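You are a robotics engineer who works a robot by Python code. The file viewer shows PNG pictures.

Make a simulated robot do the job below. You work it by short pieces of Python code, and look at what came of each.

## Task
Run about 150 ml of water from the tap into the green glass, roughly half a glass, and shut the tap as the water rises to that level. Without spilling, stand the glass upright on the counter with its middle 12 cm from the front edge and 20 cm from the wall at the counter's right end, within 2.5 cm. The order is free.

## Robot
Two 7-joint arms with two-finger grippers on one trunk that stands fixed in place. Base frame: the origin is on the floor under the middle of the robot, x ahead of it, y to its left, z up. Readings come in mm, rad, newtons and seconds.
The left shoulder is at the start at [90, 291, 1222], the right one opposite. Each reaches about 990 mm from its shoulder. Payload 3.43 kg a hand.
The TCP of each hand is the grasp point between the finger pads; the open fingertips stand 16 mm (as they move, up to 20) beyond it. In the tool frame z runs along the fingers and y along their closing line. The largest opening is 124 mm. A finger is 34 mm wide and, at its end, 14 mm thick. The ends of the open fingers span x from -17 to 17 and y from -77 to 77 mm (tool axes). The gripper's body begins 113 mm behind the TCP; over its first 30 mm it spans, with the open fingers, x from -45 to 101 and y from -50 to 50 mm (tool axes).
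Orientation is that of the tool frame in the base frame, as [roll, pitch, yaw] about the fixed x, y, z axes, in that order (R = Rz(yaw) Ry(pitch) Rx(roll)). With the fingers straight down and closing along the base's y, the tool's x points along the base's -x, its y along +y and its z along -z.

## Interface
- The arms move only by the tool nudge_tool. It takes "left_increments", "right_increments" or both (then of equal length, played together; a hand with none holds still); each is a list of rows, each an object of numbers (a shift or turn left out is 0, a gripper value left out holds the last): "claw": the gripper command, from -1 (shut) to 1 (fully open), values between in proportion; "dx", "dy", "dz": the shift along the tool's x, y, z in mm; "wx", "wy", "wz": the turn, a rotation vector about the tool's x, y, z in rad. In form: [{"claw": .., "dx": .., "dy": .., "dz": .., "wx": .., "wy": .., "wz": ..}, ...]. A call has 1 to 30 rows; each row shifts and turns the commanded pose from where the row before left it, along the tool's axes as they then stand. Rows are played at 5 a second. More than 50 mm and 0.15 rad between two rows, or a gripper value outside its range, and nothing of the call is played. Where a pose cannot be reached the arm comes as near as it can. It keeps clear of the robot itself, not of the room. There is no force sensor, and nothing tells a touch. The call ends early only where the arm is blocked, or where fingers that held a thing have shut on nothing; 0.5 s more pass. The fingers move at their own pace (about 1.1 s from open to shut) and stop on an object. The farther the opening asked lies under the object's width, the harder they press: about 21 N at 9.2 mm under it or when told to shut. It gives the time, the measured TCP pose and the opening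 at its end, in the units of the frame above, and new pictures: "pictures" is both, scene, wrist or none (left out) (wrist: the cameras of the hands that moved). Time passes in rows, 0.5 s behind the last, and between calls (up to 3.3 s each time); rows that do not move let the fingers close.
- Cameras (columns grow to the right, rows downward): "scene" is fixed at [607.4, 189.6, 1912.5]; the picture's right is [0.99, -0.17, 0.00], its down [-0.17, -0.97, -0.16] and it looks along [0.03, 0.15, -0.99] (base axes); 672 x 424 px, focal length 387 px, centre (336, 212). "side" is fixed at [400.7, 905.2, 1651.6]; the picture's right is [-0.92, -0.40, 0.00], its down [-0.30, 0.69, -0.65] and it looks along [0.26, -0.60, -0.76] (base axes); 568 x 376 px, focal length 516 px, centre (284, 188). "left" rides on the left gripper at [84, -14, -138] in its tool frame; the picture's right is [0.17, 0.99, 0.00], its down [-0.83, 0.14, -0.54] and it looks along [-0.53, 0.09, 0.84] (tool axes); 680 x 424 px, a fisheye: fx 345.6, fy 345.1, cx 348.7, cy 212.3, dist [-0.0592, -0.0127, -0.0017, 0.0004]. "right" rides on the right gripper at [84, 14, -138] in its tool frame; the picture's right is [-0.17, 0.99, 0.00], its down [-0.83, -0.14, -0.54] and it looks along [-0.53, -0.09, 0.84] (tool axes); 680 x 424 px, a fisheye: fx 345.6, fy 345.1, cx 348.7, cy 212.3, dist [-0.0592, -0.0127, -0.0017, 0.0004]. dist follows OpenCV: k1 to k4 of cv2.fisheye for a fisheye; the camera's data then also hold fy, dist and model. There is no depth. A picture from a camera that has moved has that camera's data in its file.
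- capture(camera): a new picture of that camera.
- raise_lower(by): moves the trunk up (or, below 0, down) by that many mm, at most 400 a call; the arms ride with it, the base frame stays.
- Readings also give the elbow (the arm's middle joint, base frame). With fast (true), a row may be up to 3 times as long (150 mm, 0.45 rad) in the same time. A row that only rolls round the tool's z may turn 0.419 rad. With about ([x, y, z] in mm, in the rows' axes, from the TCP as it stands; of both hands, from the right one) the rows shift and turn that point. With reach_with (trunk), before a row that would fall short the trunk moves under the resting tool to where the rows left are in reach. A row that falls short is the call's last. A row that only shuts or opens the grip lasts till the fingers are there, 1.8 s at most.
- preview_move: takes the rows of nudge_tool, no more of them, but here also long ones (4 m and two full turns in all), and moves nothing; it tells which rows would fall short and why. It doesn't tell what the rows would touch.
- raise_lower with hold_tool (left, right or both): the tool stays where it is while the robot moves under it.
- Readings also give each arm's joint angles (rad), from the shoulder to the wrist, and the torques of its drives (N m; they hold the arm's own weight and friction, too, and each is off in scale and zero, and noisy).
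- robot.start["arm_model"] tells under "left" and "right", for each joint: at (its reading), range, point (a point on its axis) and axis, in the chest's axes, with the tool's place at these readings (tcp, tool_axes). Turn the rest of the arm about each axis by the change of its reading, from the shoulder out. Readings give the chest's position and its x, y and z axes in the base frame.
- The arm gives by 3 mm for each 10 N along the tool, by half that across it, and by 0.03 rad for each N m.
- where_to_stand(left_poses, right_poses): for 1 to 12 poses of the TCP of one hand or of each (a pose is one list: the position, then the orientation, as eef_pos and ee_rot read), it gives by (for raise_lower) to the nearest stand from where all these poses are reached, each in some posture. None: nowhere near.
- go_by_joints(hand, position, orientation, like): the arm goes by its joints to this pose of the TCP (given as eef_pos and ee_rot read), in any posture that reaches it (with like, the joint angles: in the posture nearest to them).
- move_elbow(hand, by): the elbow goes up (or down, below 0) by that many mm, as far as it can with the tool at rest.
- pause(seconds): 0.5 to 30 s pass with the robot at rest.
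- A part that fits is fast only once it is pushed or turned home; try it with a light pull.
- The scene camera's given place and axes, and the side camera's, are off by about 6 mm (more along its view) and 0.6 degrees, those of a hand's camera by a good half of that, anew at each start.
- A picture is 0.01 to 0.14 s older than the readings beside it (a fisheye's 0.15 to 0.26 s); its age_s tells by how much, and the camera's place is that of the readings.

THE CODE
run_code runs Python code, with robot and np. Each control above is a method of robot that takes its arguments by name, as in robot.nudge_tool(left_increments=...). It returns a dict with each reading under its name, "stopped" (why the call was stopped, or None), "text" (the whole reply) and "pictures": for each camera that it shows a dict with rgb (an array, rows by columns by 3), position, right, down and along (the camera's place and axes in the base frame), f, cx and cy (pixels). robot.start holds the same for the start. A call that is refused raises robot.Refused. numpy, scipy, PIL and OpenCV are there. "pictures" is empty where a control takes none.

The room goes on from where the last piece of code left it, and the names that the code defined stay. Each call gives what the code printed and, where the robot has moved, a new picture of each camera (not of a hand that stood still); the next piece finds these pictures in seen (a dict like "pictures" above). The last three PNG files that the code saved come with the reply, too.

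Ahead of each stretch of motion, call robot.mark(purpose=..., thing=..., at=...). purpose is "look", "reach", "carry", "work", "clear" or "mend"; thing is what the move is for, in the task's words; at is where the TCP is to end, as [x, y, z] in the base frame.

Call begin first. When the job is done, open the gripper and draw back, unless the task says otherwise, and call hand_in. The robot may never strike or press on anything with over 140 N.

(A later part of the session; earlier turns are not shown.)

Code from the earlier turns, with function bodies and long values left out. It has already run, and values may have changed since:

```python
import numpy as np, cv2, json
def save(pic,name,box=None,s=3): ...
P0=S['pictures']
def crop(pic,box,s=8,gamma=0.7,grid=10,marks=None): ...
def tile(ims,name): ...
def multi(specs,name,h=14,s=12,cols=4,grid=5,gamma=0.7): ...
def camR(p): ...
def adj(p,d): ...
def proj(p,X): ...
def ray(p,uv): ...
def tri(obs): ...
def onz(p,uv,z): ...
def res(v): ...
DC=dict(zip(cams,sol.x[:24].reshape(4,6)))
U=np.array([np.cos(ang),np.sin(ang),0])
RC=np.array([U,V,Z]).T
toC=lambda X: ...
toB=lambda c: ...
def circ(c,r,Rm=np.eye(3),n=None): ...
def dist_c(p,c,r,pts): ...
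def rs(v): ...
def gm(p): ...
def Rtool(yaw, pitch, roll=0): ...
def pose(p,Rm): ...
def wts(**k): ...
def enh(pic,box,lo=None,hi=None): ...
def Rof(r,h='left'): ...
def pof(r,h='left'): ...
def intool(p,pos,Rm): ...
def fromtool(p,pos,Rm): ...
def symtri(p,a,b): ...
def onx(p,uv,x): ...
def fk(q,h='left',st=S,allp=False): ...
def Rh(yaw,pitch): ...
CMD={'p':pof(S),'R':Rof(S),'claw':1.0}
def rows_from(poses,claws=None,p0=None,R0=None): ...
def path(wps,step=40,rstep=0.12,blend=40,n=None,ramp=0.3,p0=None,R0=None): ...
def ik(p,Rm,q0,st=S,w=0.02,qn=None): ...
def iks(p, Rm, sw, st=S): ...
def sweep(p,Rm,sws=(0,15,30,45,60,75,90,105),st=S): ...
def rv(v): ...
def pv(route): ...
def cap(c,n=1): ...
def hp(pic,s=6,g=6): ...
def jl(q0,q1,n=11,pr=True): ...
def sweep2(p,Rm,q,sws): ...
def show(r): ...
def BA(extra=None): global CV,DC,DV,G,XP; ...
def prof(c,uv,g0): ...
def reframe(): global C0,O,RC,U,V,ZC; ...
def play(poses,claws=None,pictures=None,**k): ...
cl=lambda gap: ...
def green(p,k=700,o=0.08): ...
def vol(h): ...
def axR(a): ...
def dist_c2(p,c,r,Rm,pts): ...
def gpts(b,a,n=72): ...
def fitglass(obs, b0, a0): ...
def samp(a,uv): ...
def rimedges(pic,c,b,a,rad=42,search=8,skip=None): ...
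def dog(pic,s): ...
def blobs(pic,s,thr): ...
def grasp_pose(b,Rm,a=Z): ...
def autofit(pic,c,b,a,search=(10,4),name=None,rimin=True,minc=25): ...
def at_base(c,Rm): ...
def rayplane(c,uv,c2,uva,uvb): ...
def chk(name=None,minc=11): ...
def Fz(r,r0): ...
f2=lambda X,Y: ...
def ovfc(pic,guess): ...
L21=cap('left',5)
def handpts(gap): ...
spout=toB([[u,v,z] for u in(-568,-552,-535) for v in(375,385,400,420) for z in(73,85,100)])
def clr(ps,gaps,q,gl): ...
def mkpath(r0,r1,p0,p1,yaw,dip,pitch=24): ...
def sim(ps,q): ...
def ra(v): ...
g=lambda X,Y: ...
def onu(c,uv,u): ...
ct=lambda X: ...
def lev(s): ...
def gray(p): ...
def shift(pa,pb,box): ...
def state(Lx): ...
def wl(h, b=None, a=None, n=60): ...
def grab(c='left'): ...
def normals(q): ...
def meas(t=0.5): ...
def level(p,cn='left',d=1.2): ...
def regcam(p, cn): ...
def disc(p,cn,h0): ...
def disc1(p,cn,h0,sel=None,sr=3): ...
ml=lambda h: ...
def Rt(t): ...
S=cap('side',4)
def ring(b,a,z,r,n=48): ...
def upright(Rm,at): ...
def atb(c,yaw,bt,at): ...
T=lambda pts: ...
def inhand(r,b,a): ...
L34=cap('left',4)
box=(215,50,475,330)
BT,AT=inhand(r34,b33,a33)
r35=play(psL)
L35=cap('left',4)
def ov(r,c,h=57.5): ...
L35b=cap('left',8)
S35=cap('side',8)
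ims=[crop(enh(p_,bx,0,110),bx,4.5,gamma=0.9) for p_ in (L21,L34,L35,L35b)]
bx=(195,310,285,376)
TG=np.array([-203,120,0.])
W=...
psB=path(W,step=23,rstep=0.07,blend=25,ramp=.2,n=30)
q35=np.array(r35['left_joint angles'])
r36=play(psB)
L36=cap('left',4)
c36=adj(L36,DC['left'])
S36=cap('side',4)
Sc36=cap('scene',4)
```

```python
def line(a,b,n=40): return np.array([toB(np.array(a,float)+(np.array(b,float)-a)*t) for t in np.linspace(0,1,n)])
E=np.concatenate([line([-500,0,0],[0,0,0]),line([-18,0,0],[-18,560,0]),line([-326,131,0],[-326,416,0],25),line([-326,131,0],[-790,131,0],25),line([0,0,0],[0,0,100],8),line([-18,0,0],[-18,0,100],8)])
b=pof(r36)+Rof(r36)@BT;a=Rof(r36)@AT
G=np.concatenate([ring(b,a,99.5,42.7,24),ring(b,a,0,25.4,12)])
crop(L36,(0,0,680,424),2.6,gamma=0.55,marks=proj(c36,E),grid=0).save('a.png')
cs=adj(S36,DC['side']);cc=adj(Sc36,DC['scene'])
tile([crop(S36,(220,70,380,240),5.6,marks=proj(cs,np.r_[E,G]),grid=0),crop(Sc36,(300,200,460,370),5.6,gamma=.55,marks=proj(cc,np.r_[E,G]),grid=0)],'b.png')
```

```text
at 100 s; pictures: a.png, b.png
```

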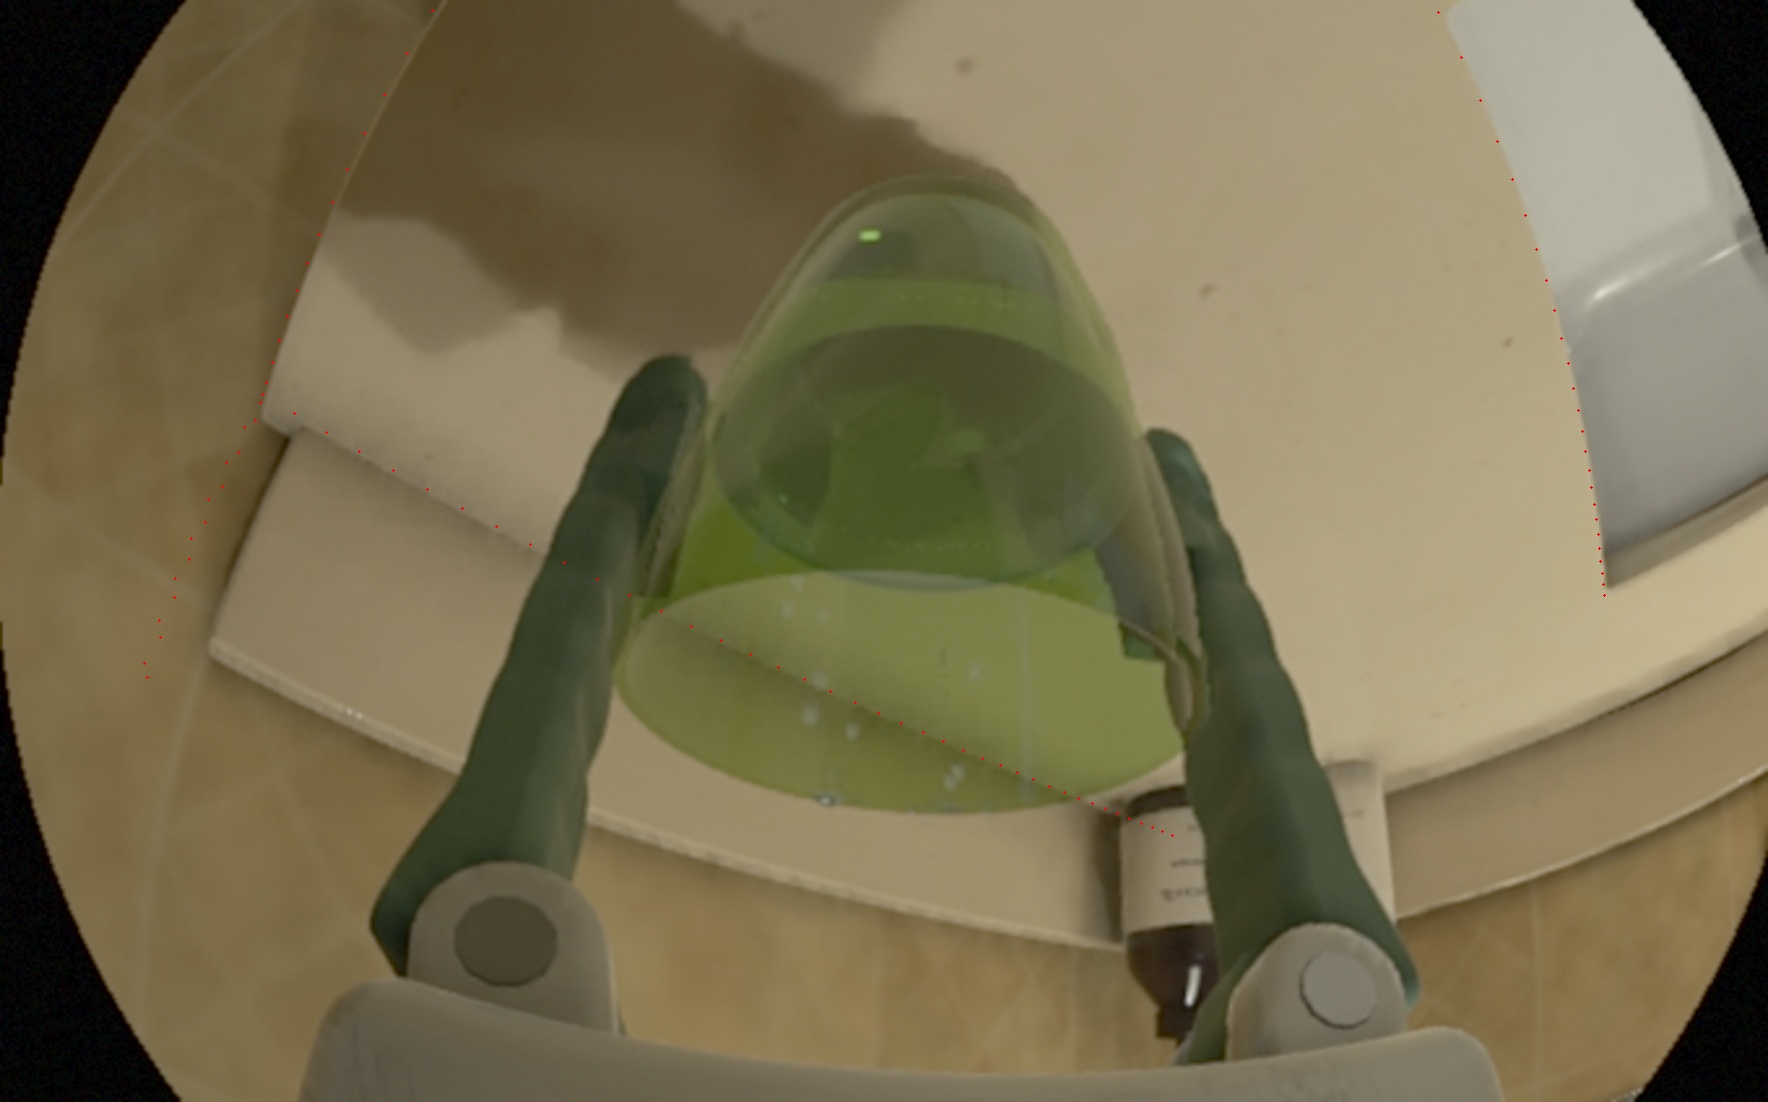

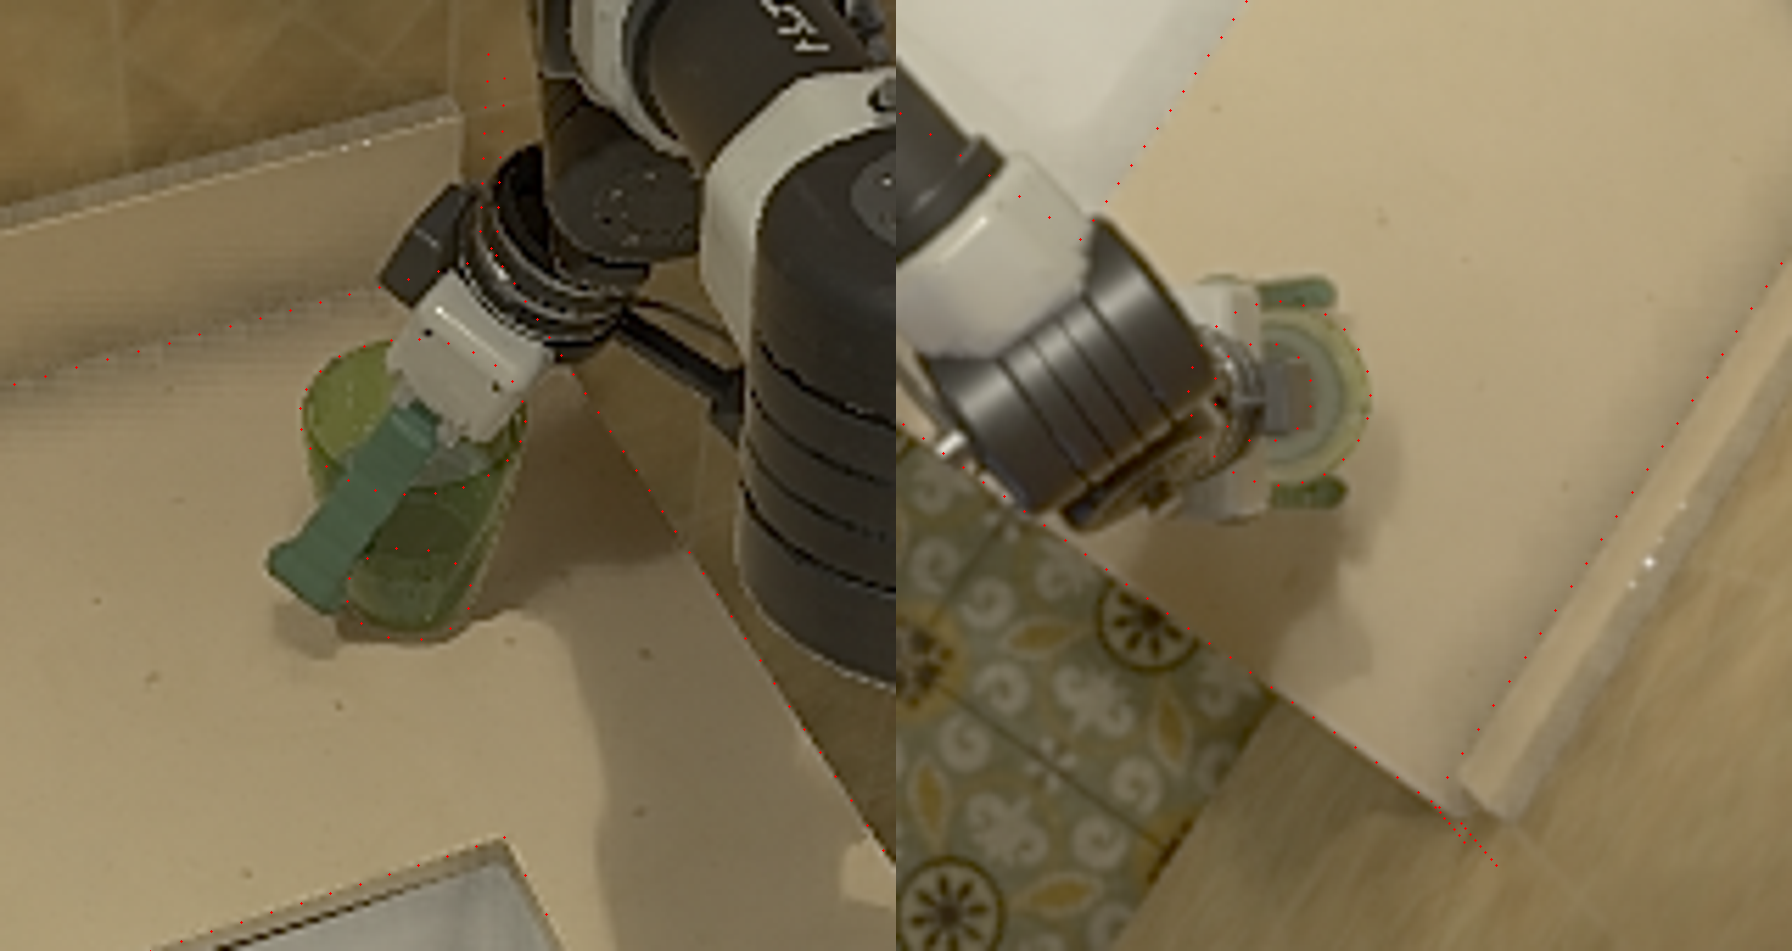

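```python
pd=CMD['p']+np.array([0,0,-11.5])
robot.mark(purpose="carry",thing="green glass",at=[float(x) for x in pd])
r37=play(path([(pd,CMD['R'])],n=5))
print('Fz',Fz(r37,r36),toC(pof(r37)+Rof(r37)@BT))
L37=cap('left',4);c37=adj(L37,DC['left']);S37=cap('side',4)
bx=(270,30,450,150)
tile([crop(L36,bx,5,gamma=0.6),crop(L37,bx,5,gamma=0.6)],'a.png')
bx=(260,125,330,195)
tile([crop(S36,bx,12),crop(S37,bx,12)],'b.png')
```

```text
t 101.2 stopped None pos [701.8 169.2 833.6] C [-192.61  127.65   51.54] gap 81.4
 err [-0.6  -0.16  1.56] rot err deg [-0.21  0.09 -0.3 ]
 q [2.096, 0.435, -1.803, 1.546, -1.082, -0.372, 2.499] tau [22.79, 1.2, 8.62, 1.48, 0.29, 0.29, 0.0] elb [-551.  133.  423.] chest [72.4, 1.3, 1232.9]
Fz 9.196334286559532 [-203.36  119.4    -0.92]
at 101 s; pictures: scene, left, side, a.png, b.png
```

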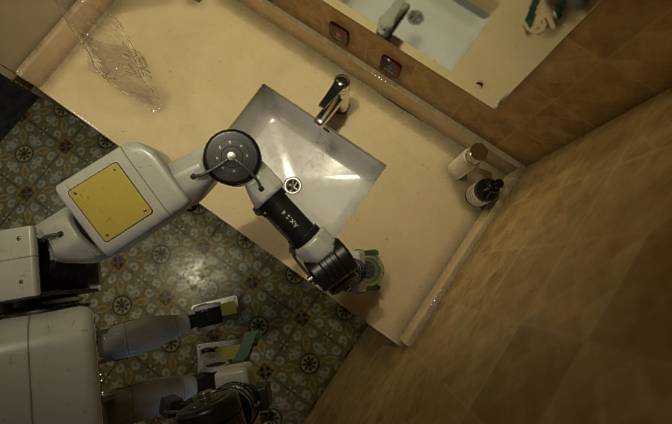

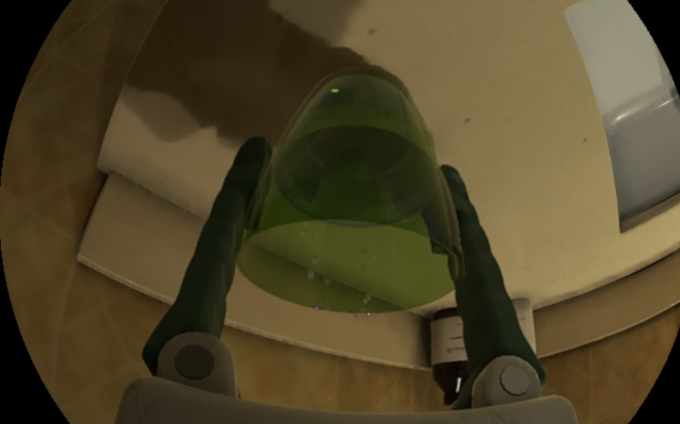

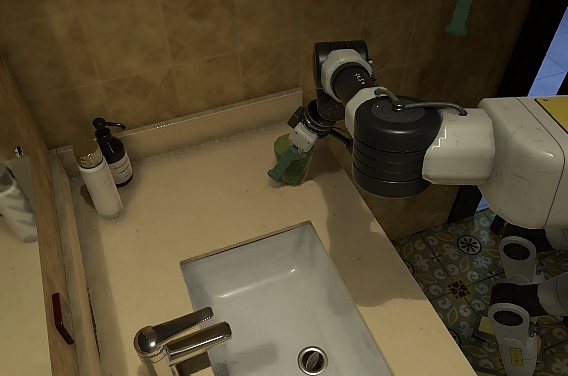

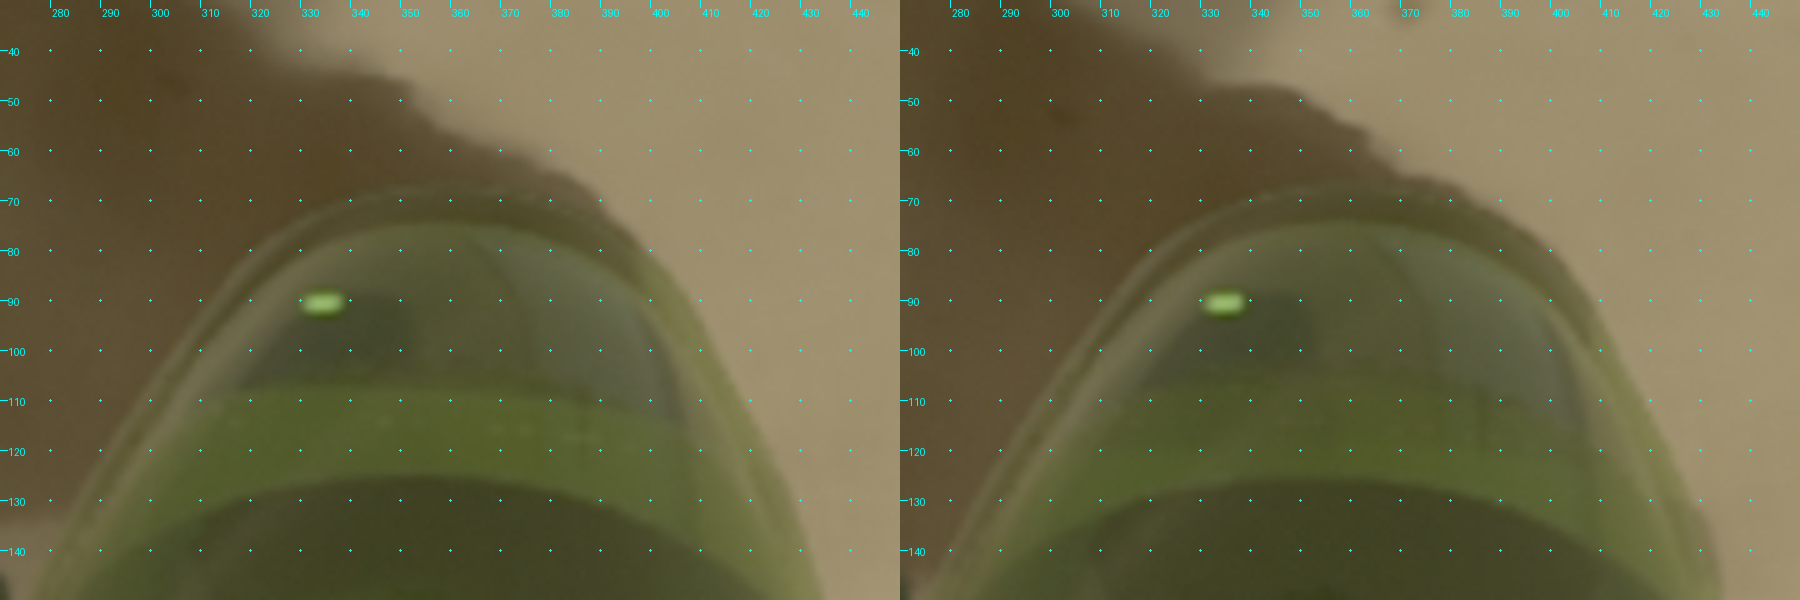

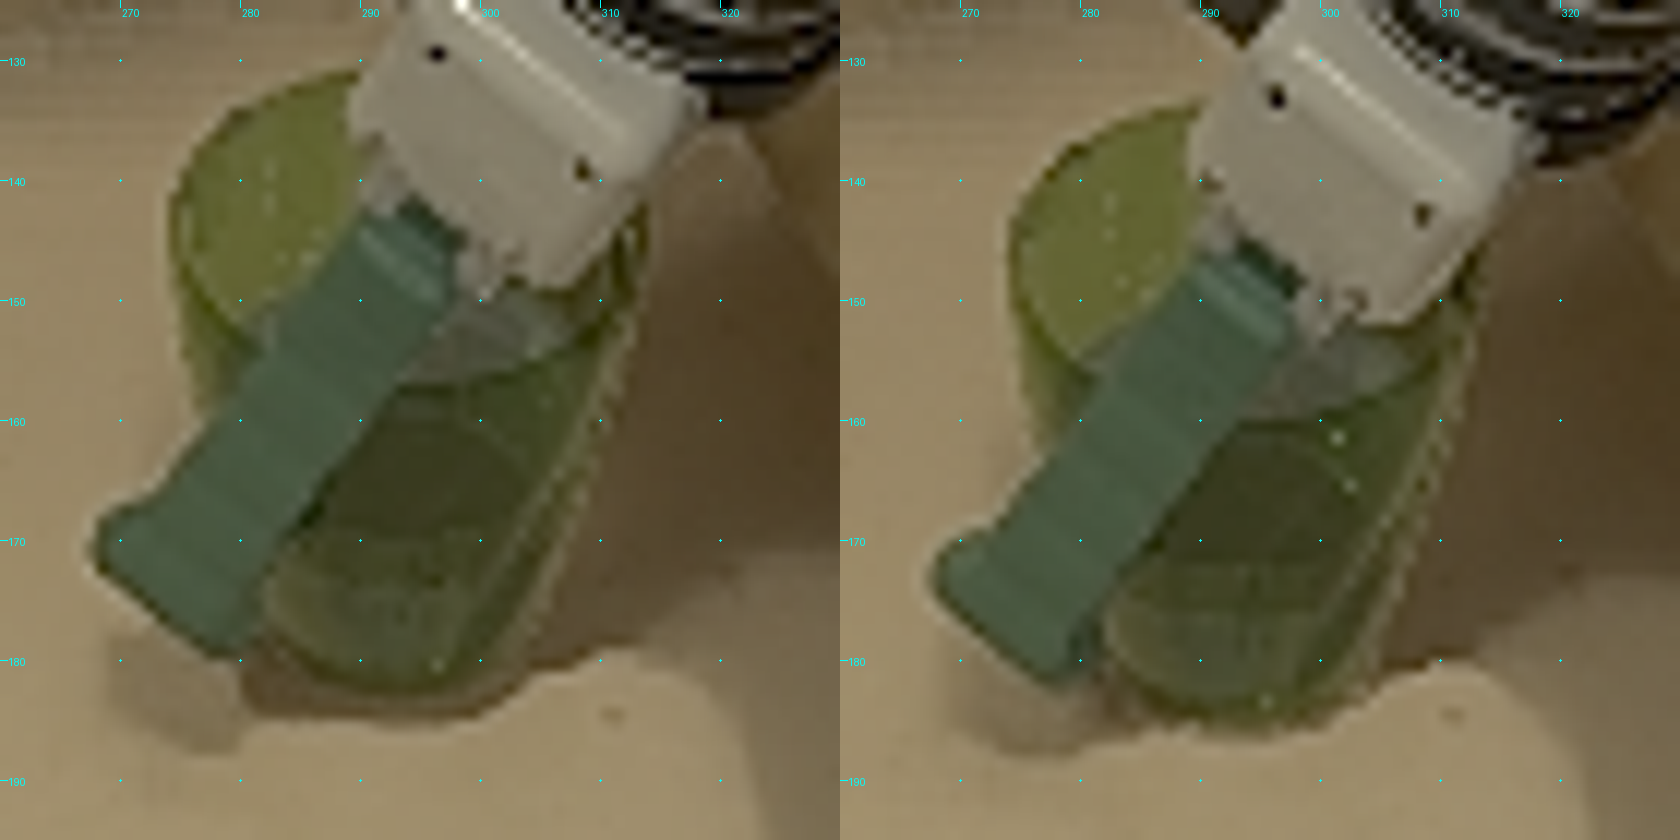

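```python
pu=CMD['p']+np.array([0,0,180])-U*25
psU=path([(CMD['p']+[0,0,80],CMD['R']),(pu,CMD['R'])],step=32,blend=25)
t=pv(psU);print(t,sim(psU,r37['left_joint angles']))
if 'every row' in t:
    robot.mark(purpose="clear",thing="green glass",at=[float(x) for x in pu])
    r38=play([(CMD['p'],CMD['R'])]+psU,[cl(118)]+[None]*len(psU))
    L38=cap('left',4);c38=adj(L38,DC['left']);S38=cap('side',6);Sc38=cap('scene',6)
    b=toB([-203,120,-1]);a=np.array([0,0,1.])
    G=np.concatenate([ring(b,a,99.5,42.7,24),ring(b,a,0,25.4,12),wl(57.5,b,a,20)])
    cs=adj(S38,DC['side']);cc=adj(Sc38,DC['scene'])
    tile([crop(S38,(250,100,360,210),8,marks=proj(cs,np.r_[E,G])),crop(Sc38,(320,230,440,350),7.3,gamma=.55,marks=proj(cc,np.r_[E,G]))],'a.png')
    tile([crop(P0['scene'],(0,0,560,380),1.7,grid=0),crop(Sc38,(0,0,560,380),1.7,grid=0)],'b.png')
    tile([crop(P0['side'],(50,90,400,376),2.7,grid=0),crop(S38,(50,90,400,376),2.7,grid=0)],'c.png')
```

```text
every row is in reach n 9 margin 0.10 j5 vase 420 err 0.0 dq 0.05 [ 2.38  0.51 -1.67  1.71 -1.37 -0.15  2.62] [-584.  136.  523.]
t 104.3 stopped None pos [ 683.3  185.3 1010.6] C [-217.08  126.    228.54] gap 118.6
 err [-1.39 -1.71 -1.44] rot err deg [-0.32  0.08  0.23]
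 q [2.471, 0.494, -1.81, 1.726, -1.26, -0.094, 2.66] tau [25.88, 0.4, 10.14, -1.72, 0.27, -0.49, 0.03] elb [-585.  130.  552.] chest [72.2, -1.0, 1231.9]
at 104 s; pictures: scene, left, side, a.png, b.png, c.png
```

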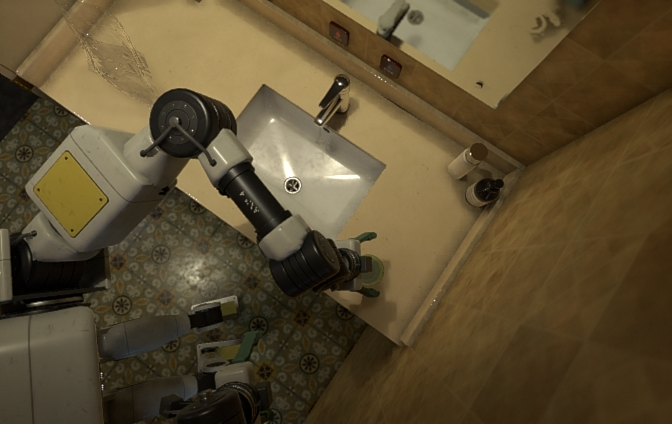

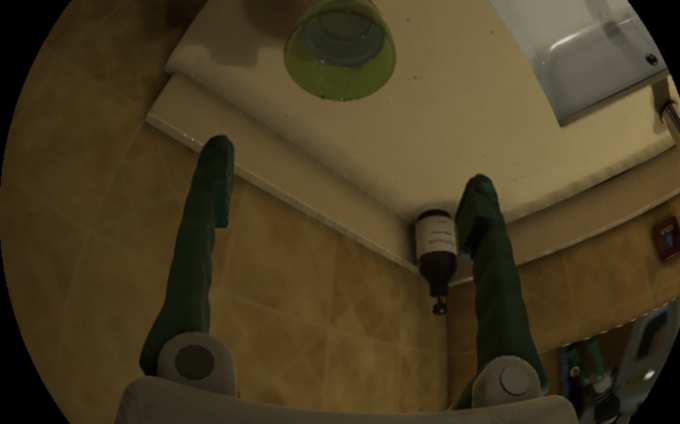

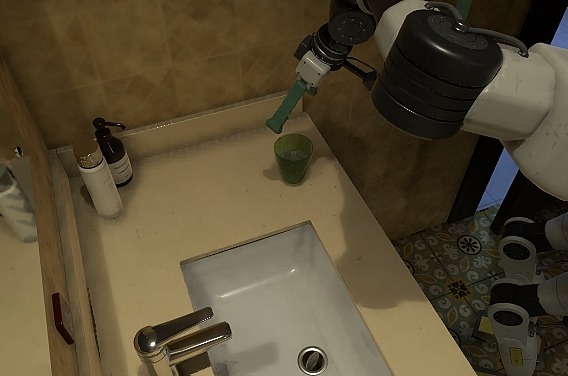

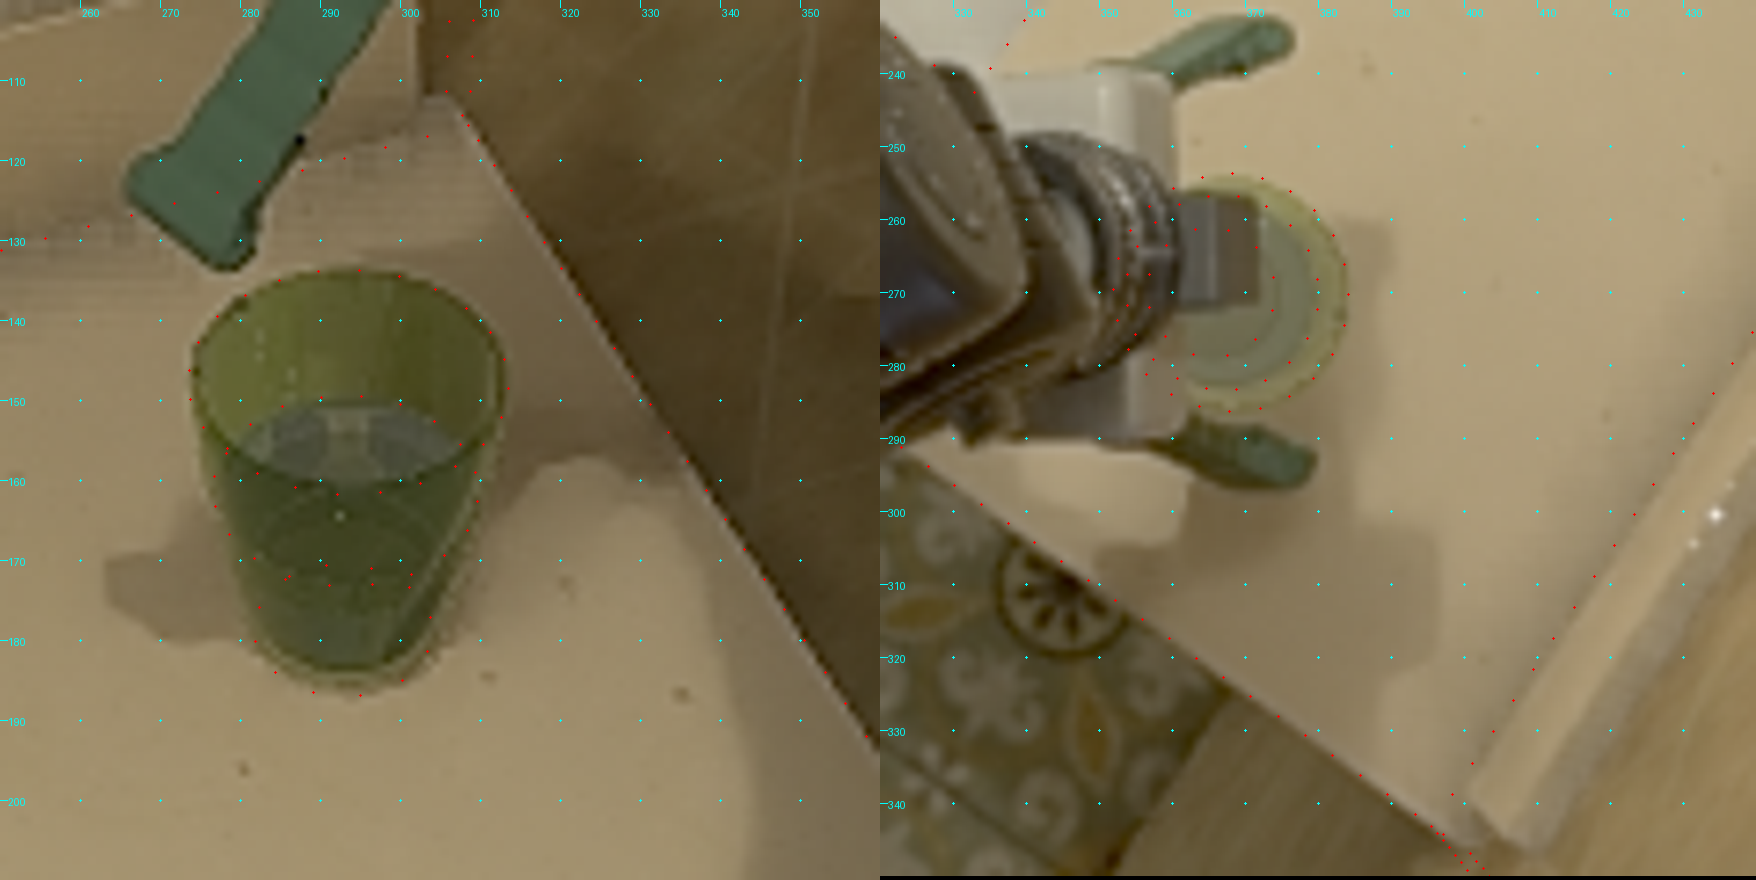

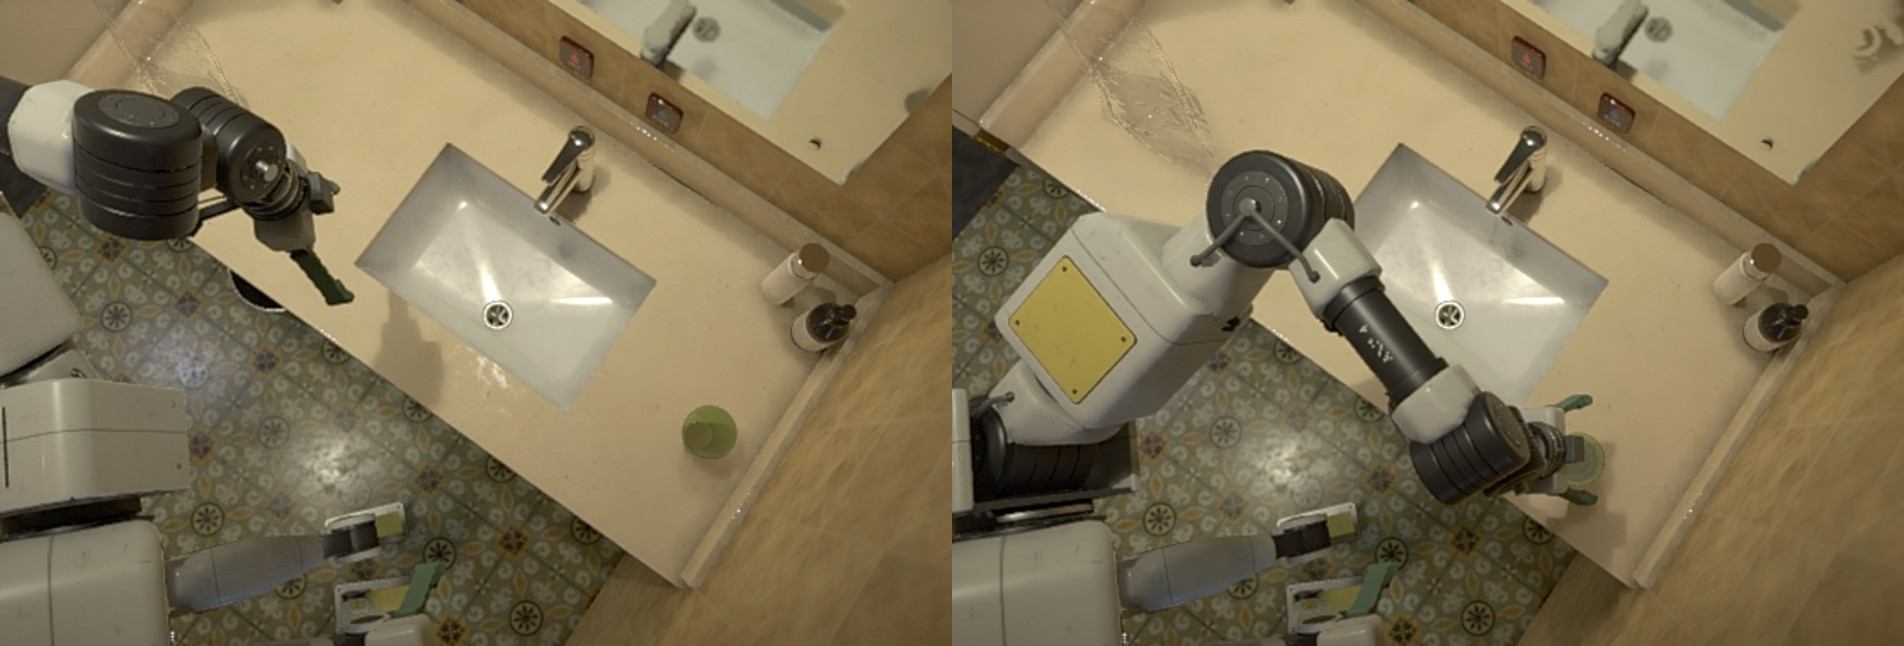

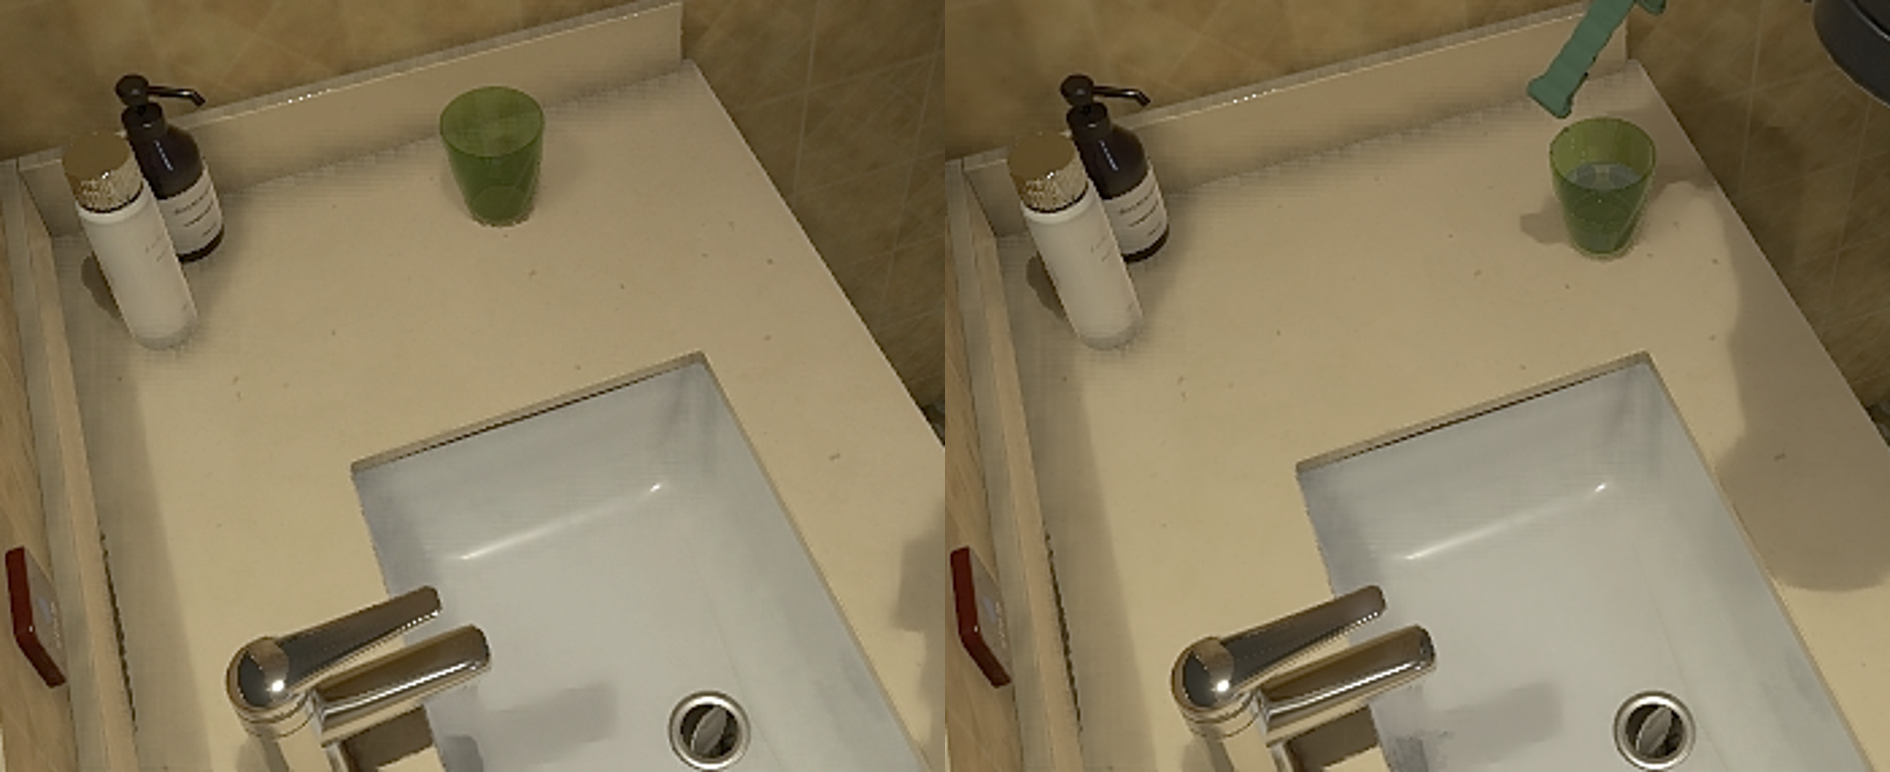

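Request:
hand_in()

```text
Handed in.
```

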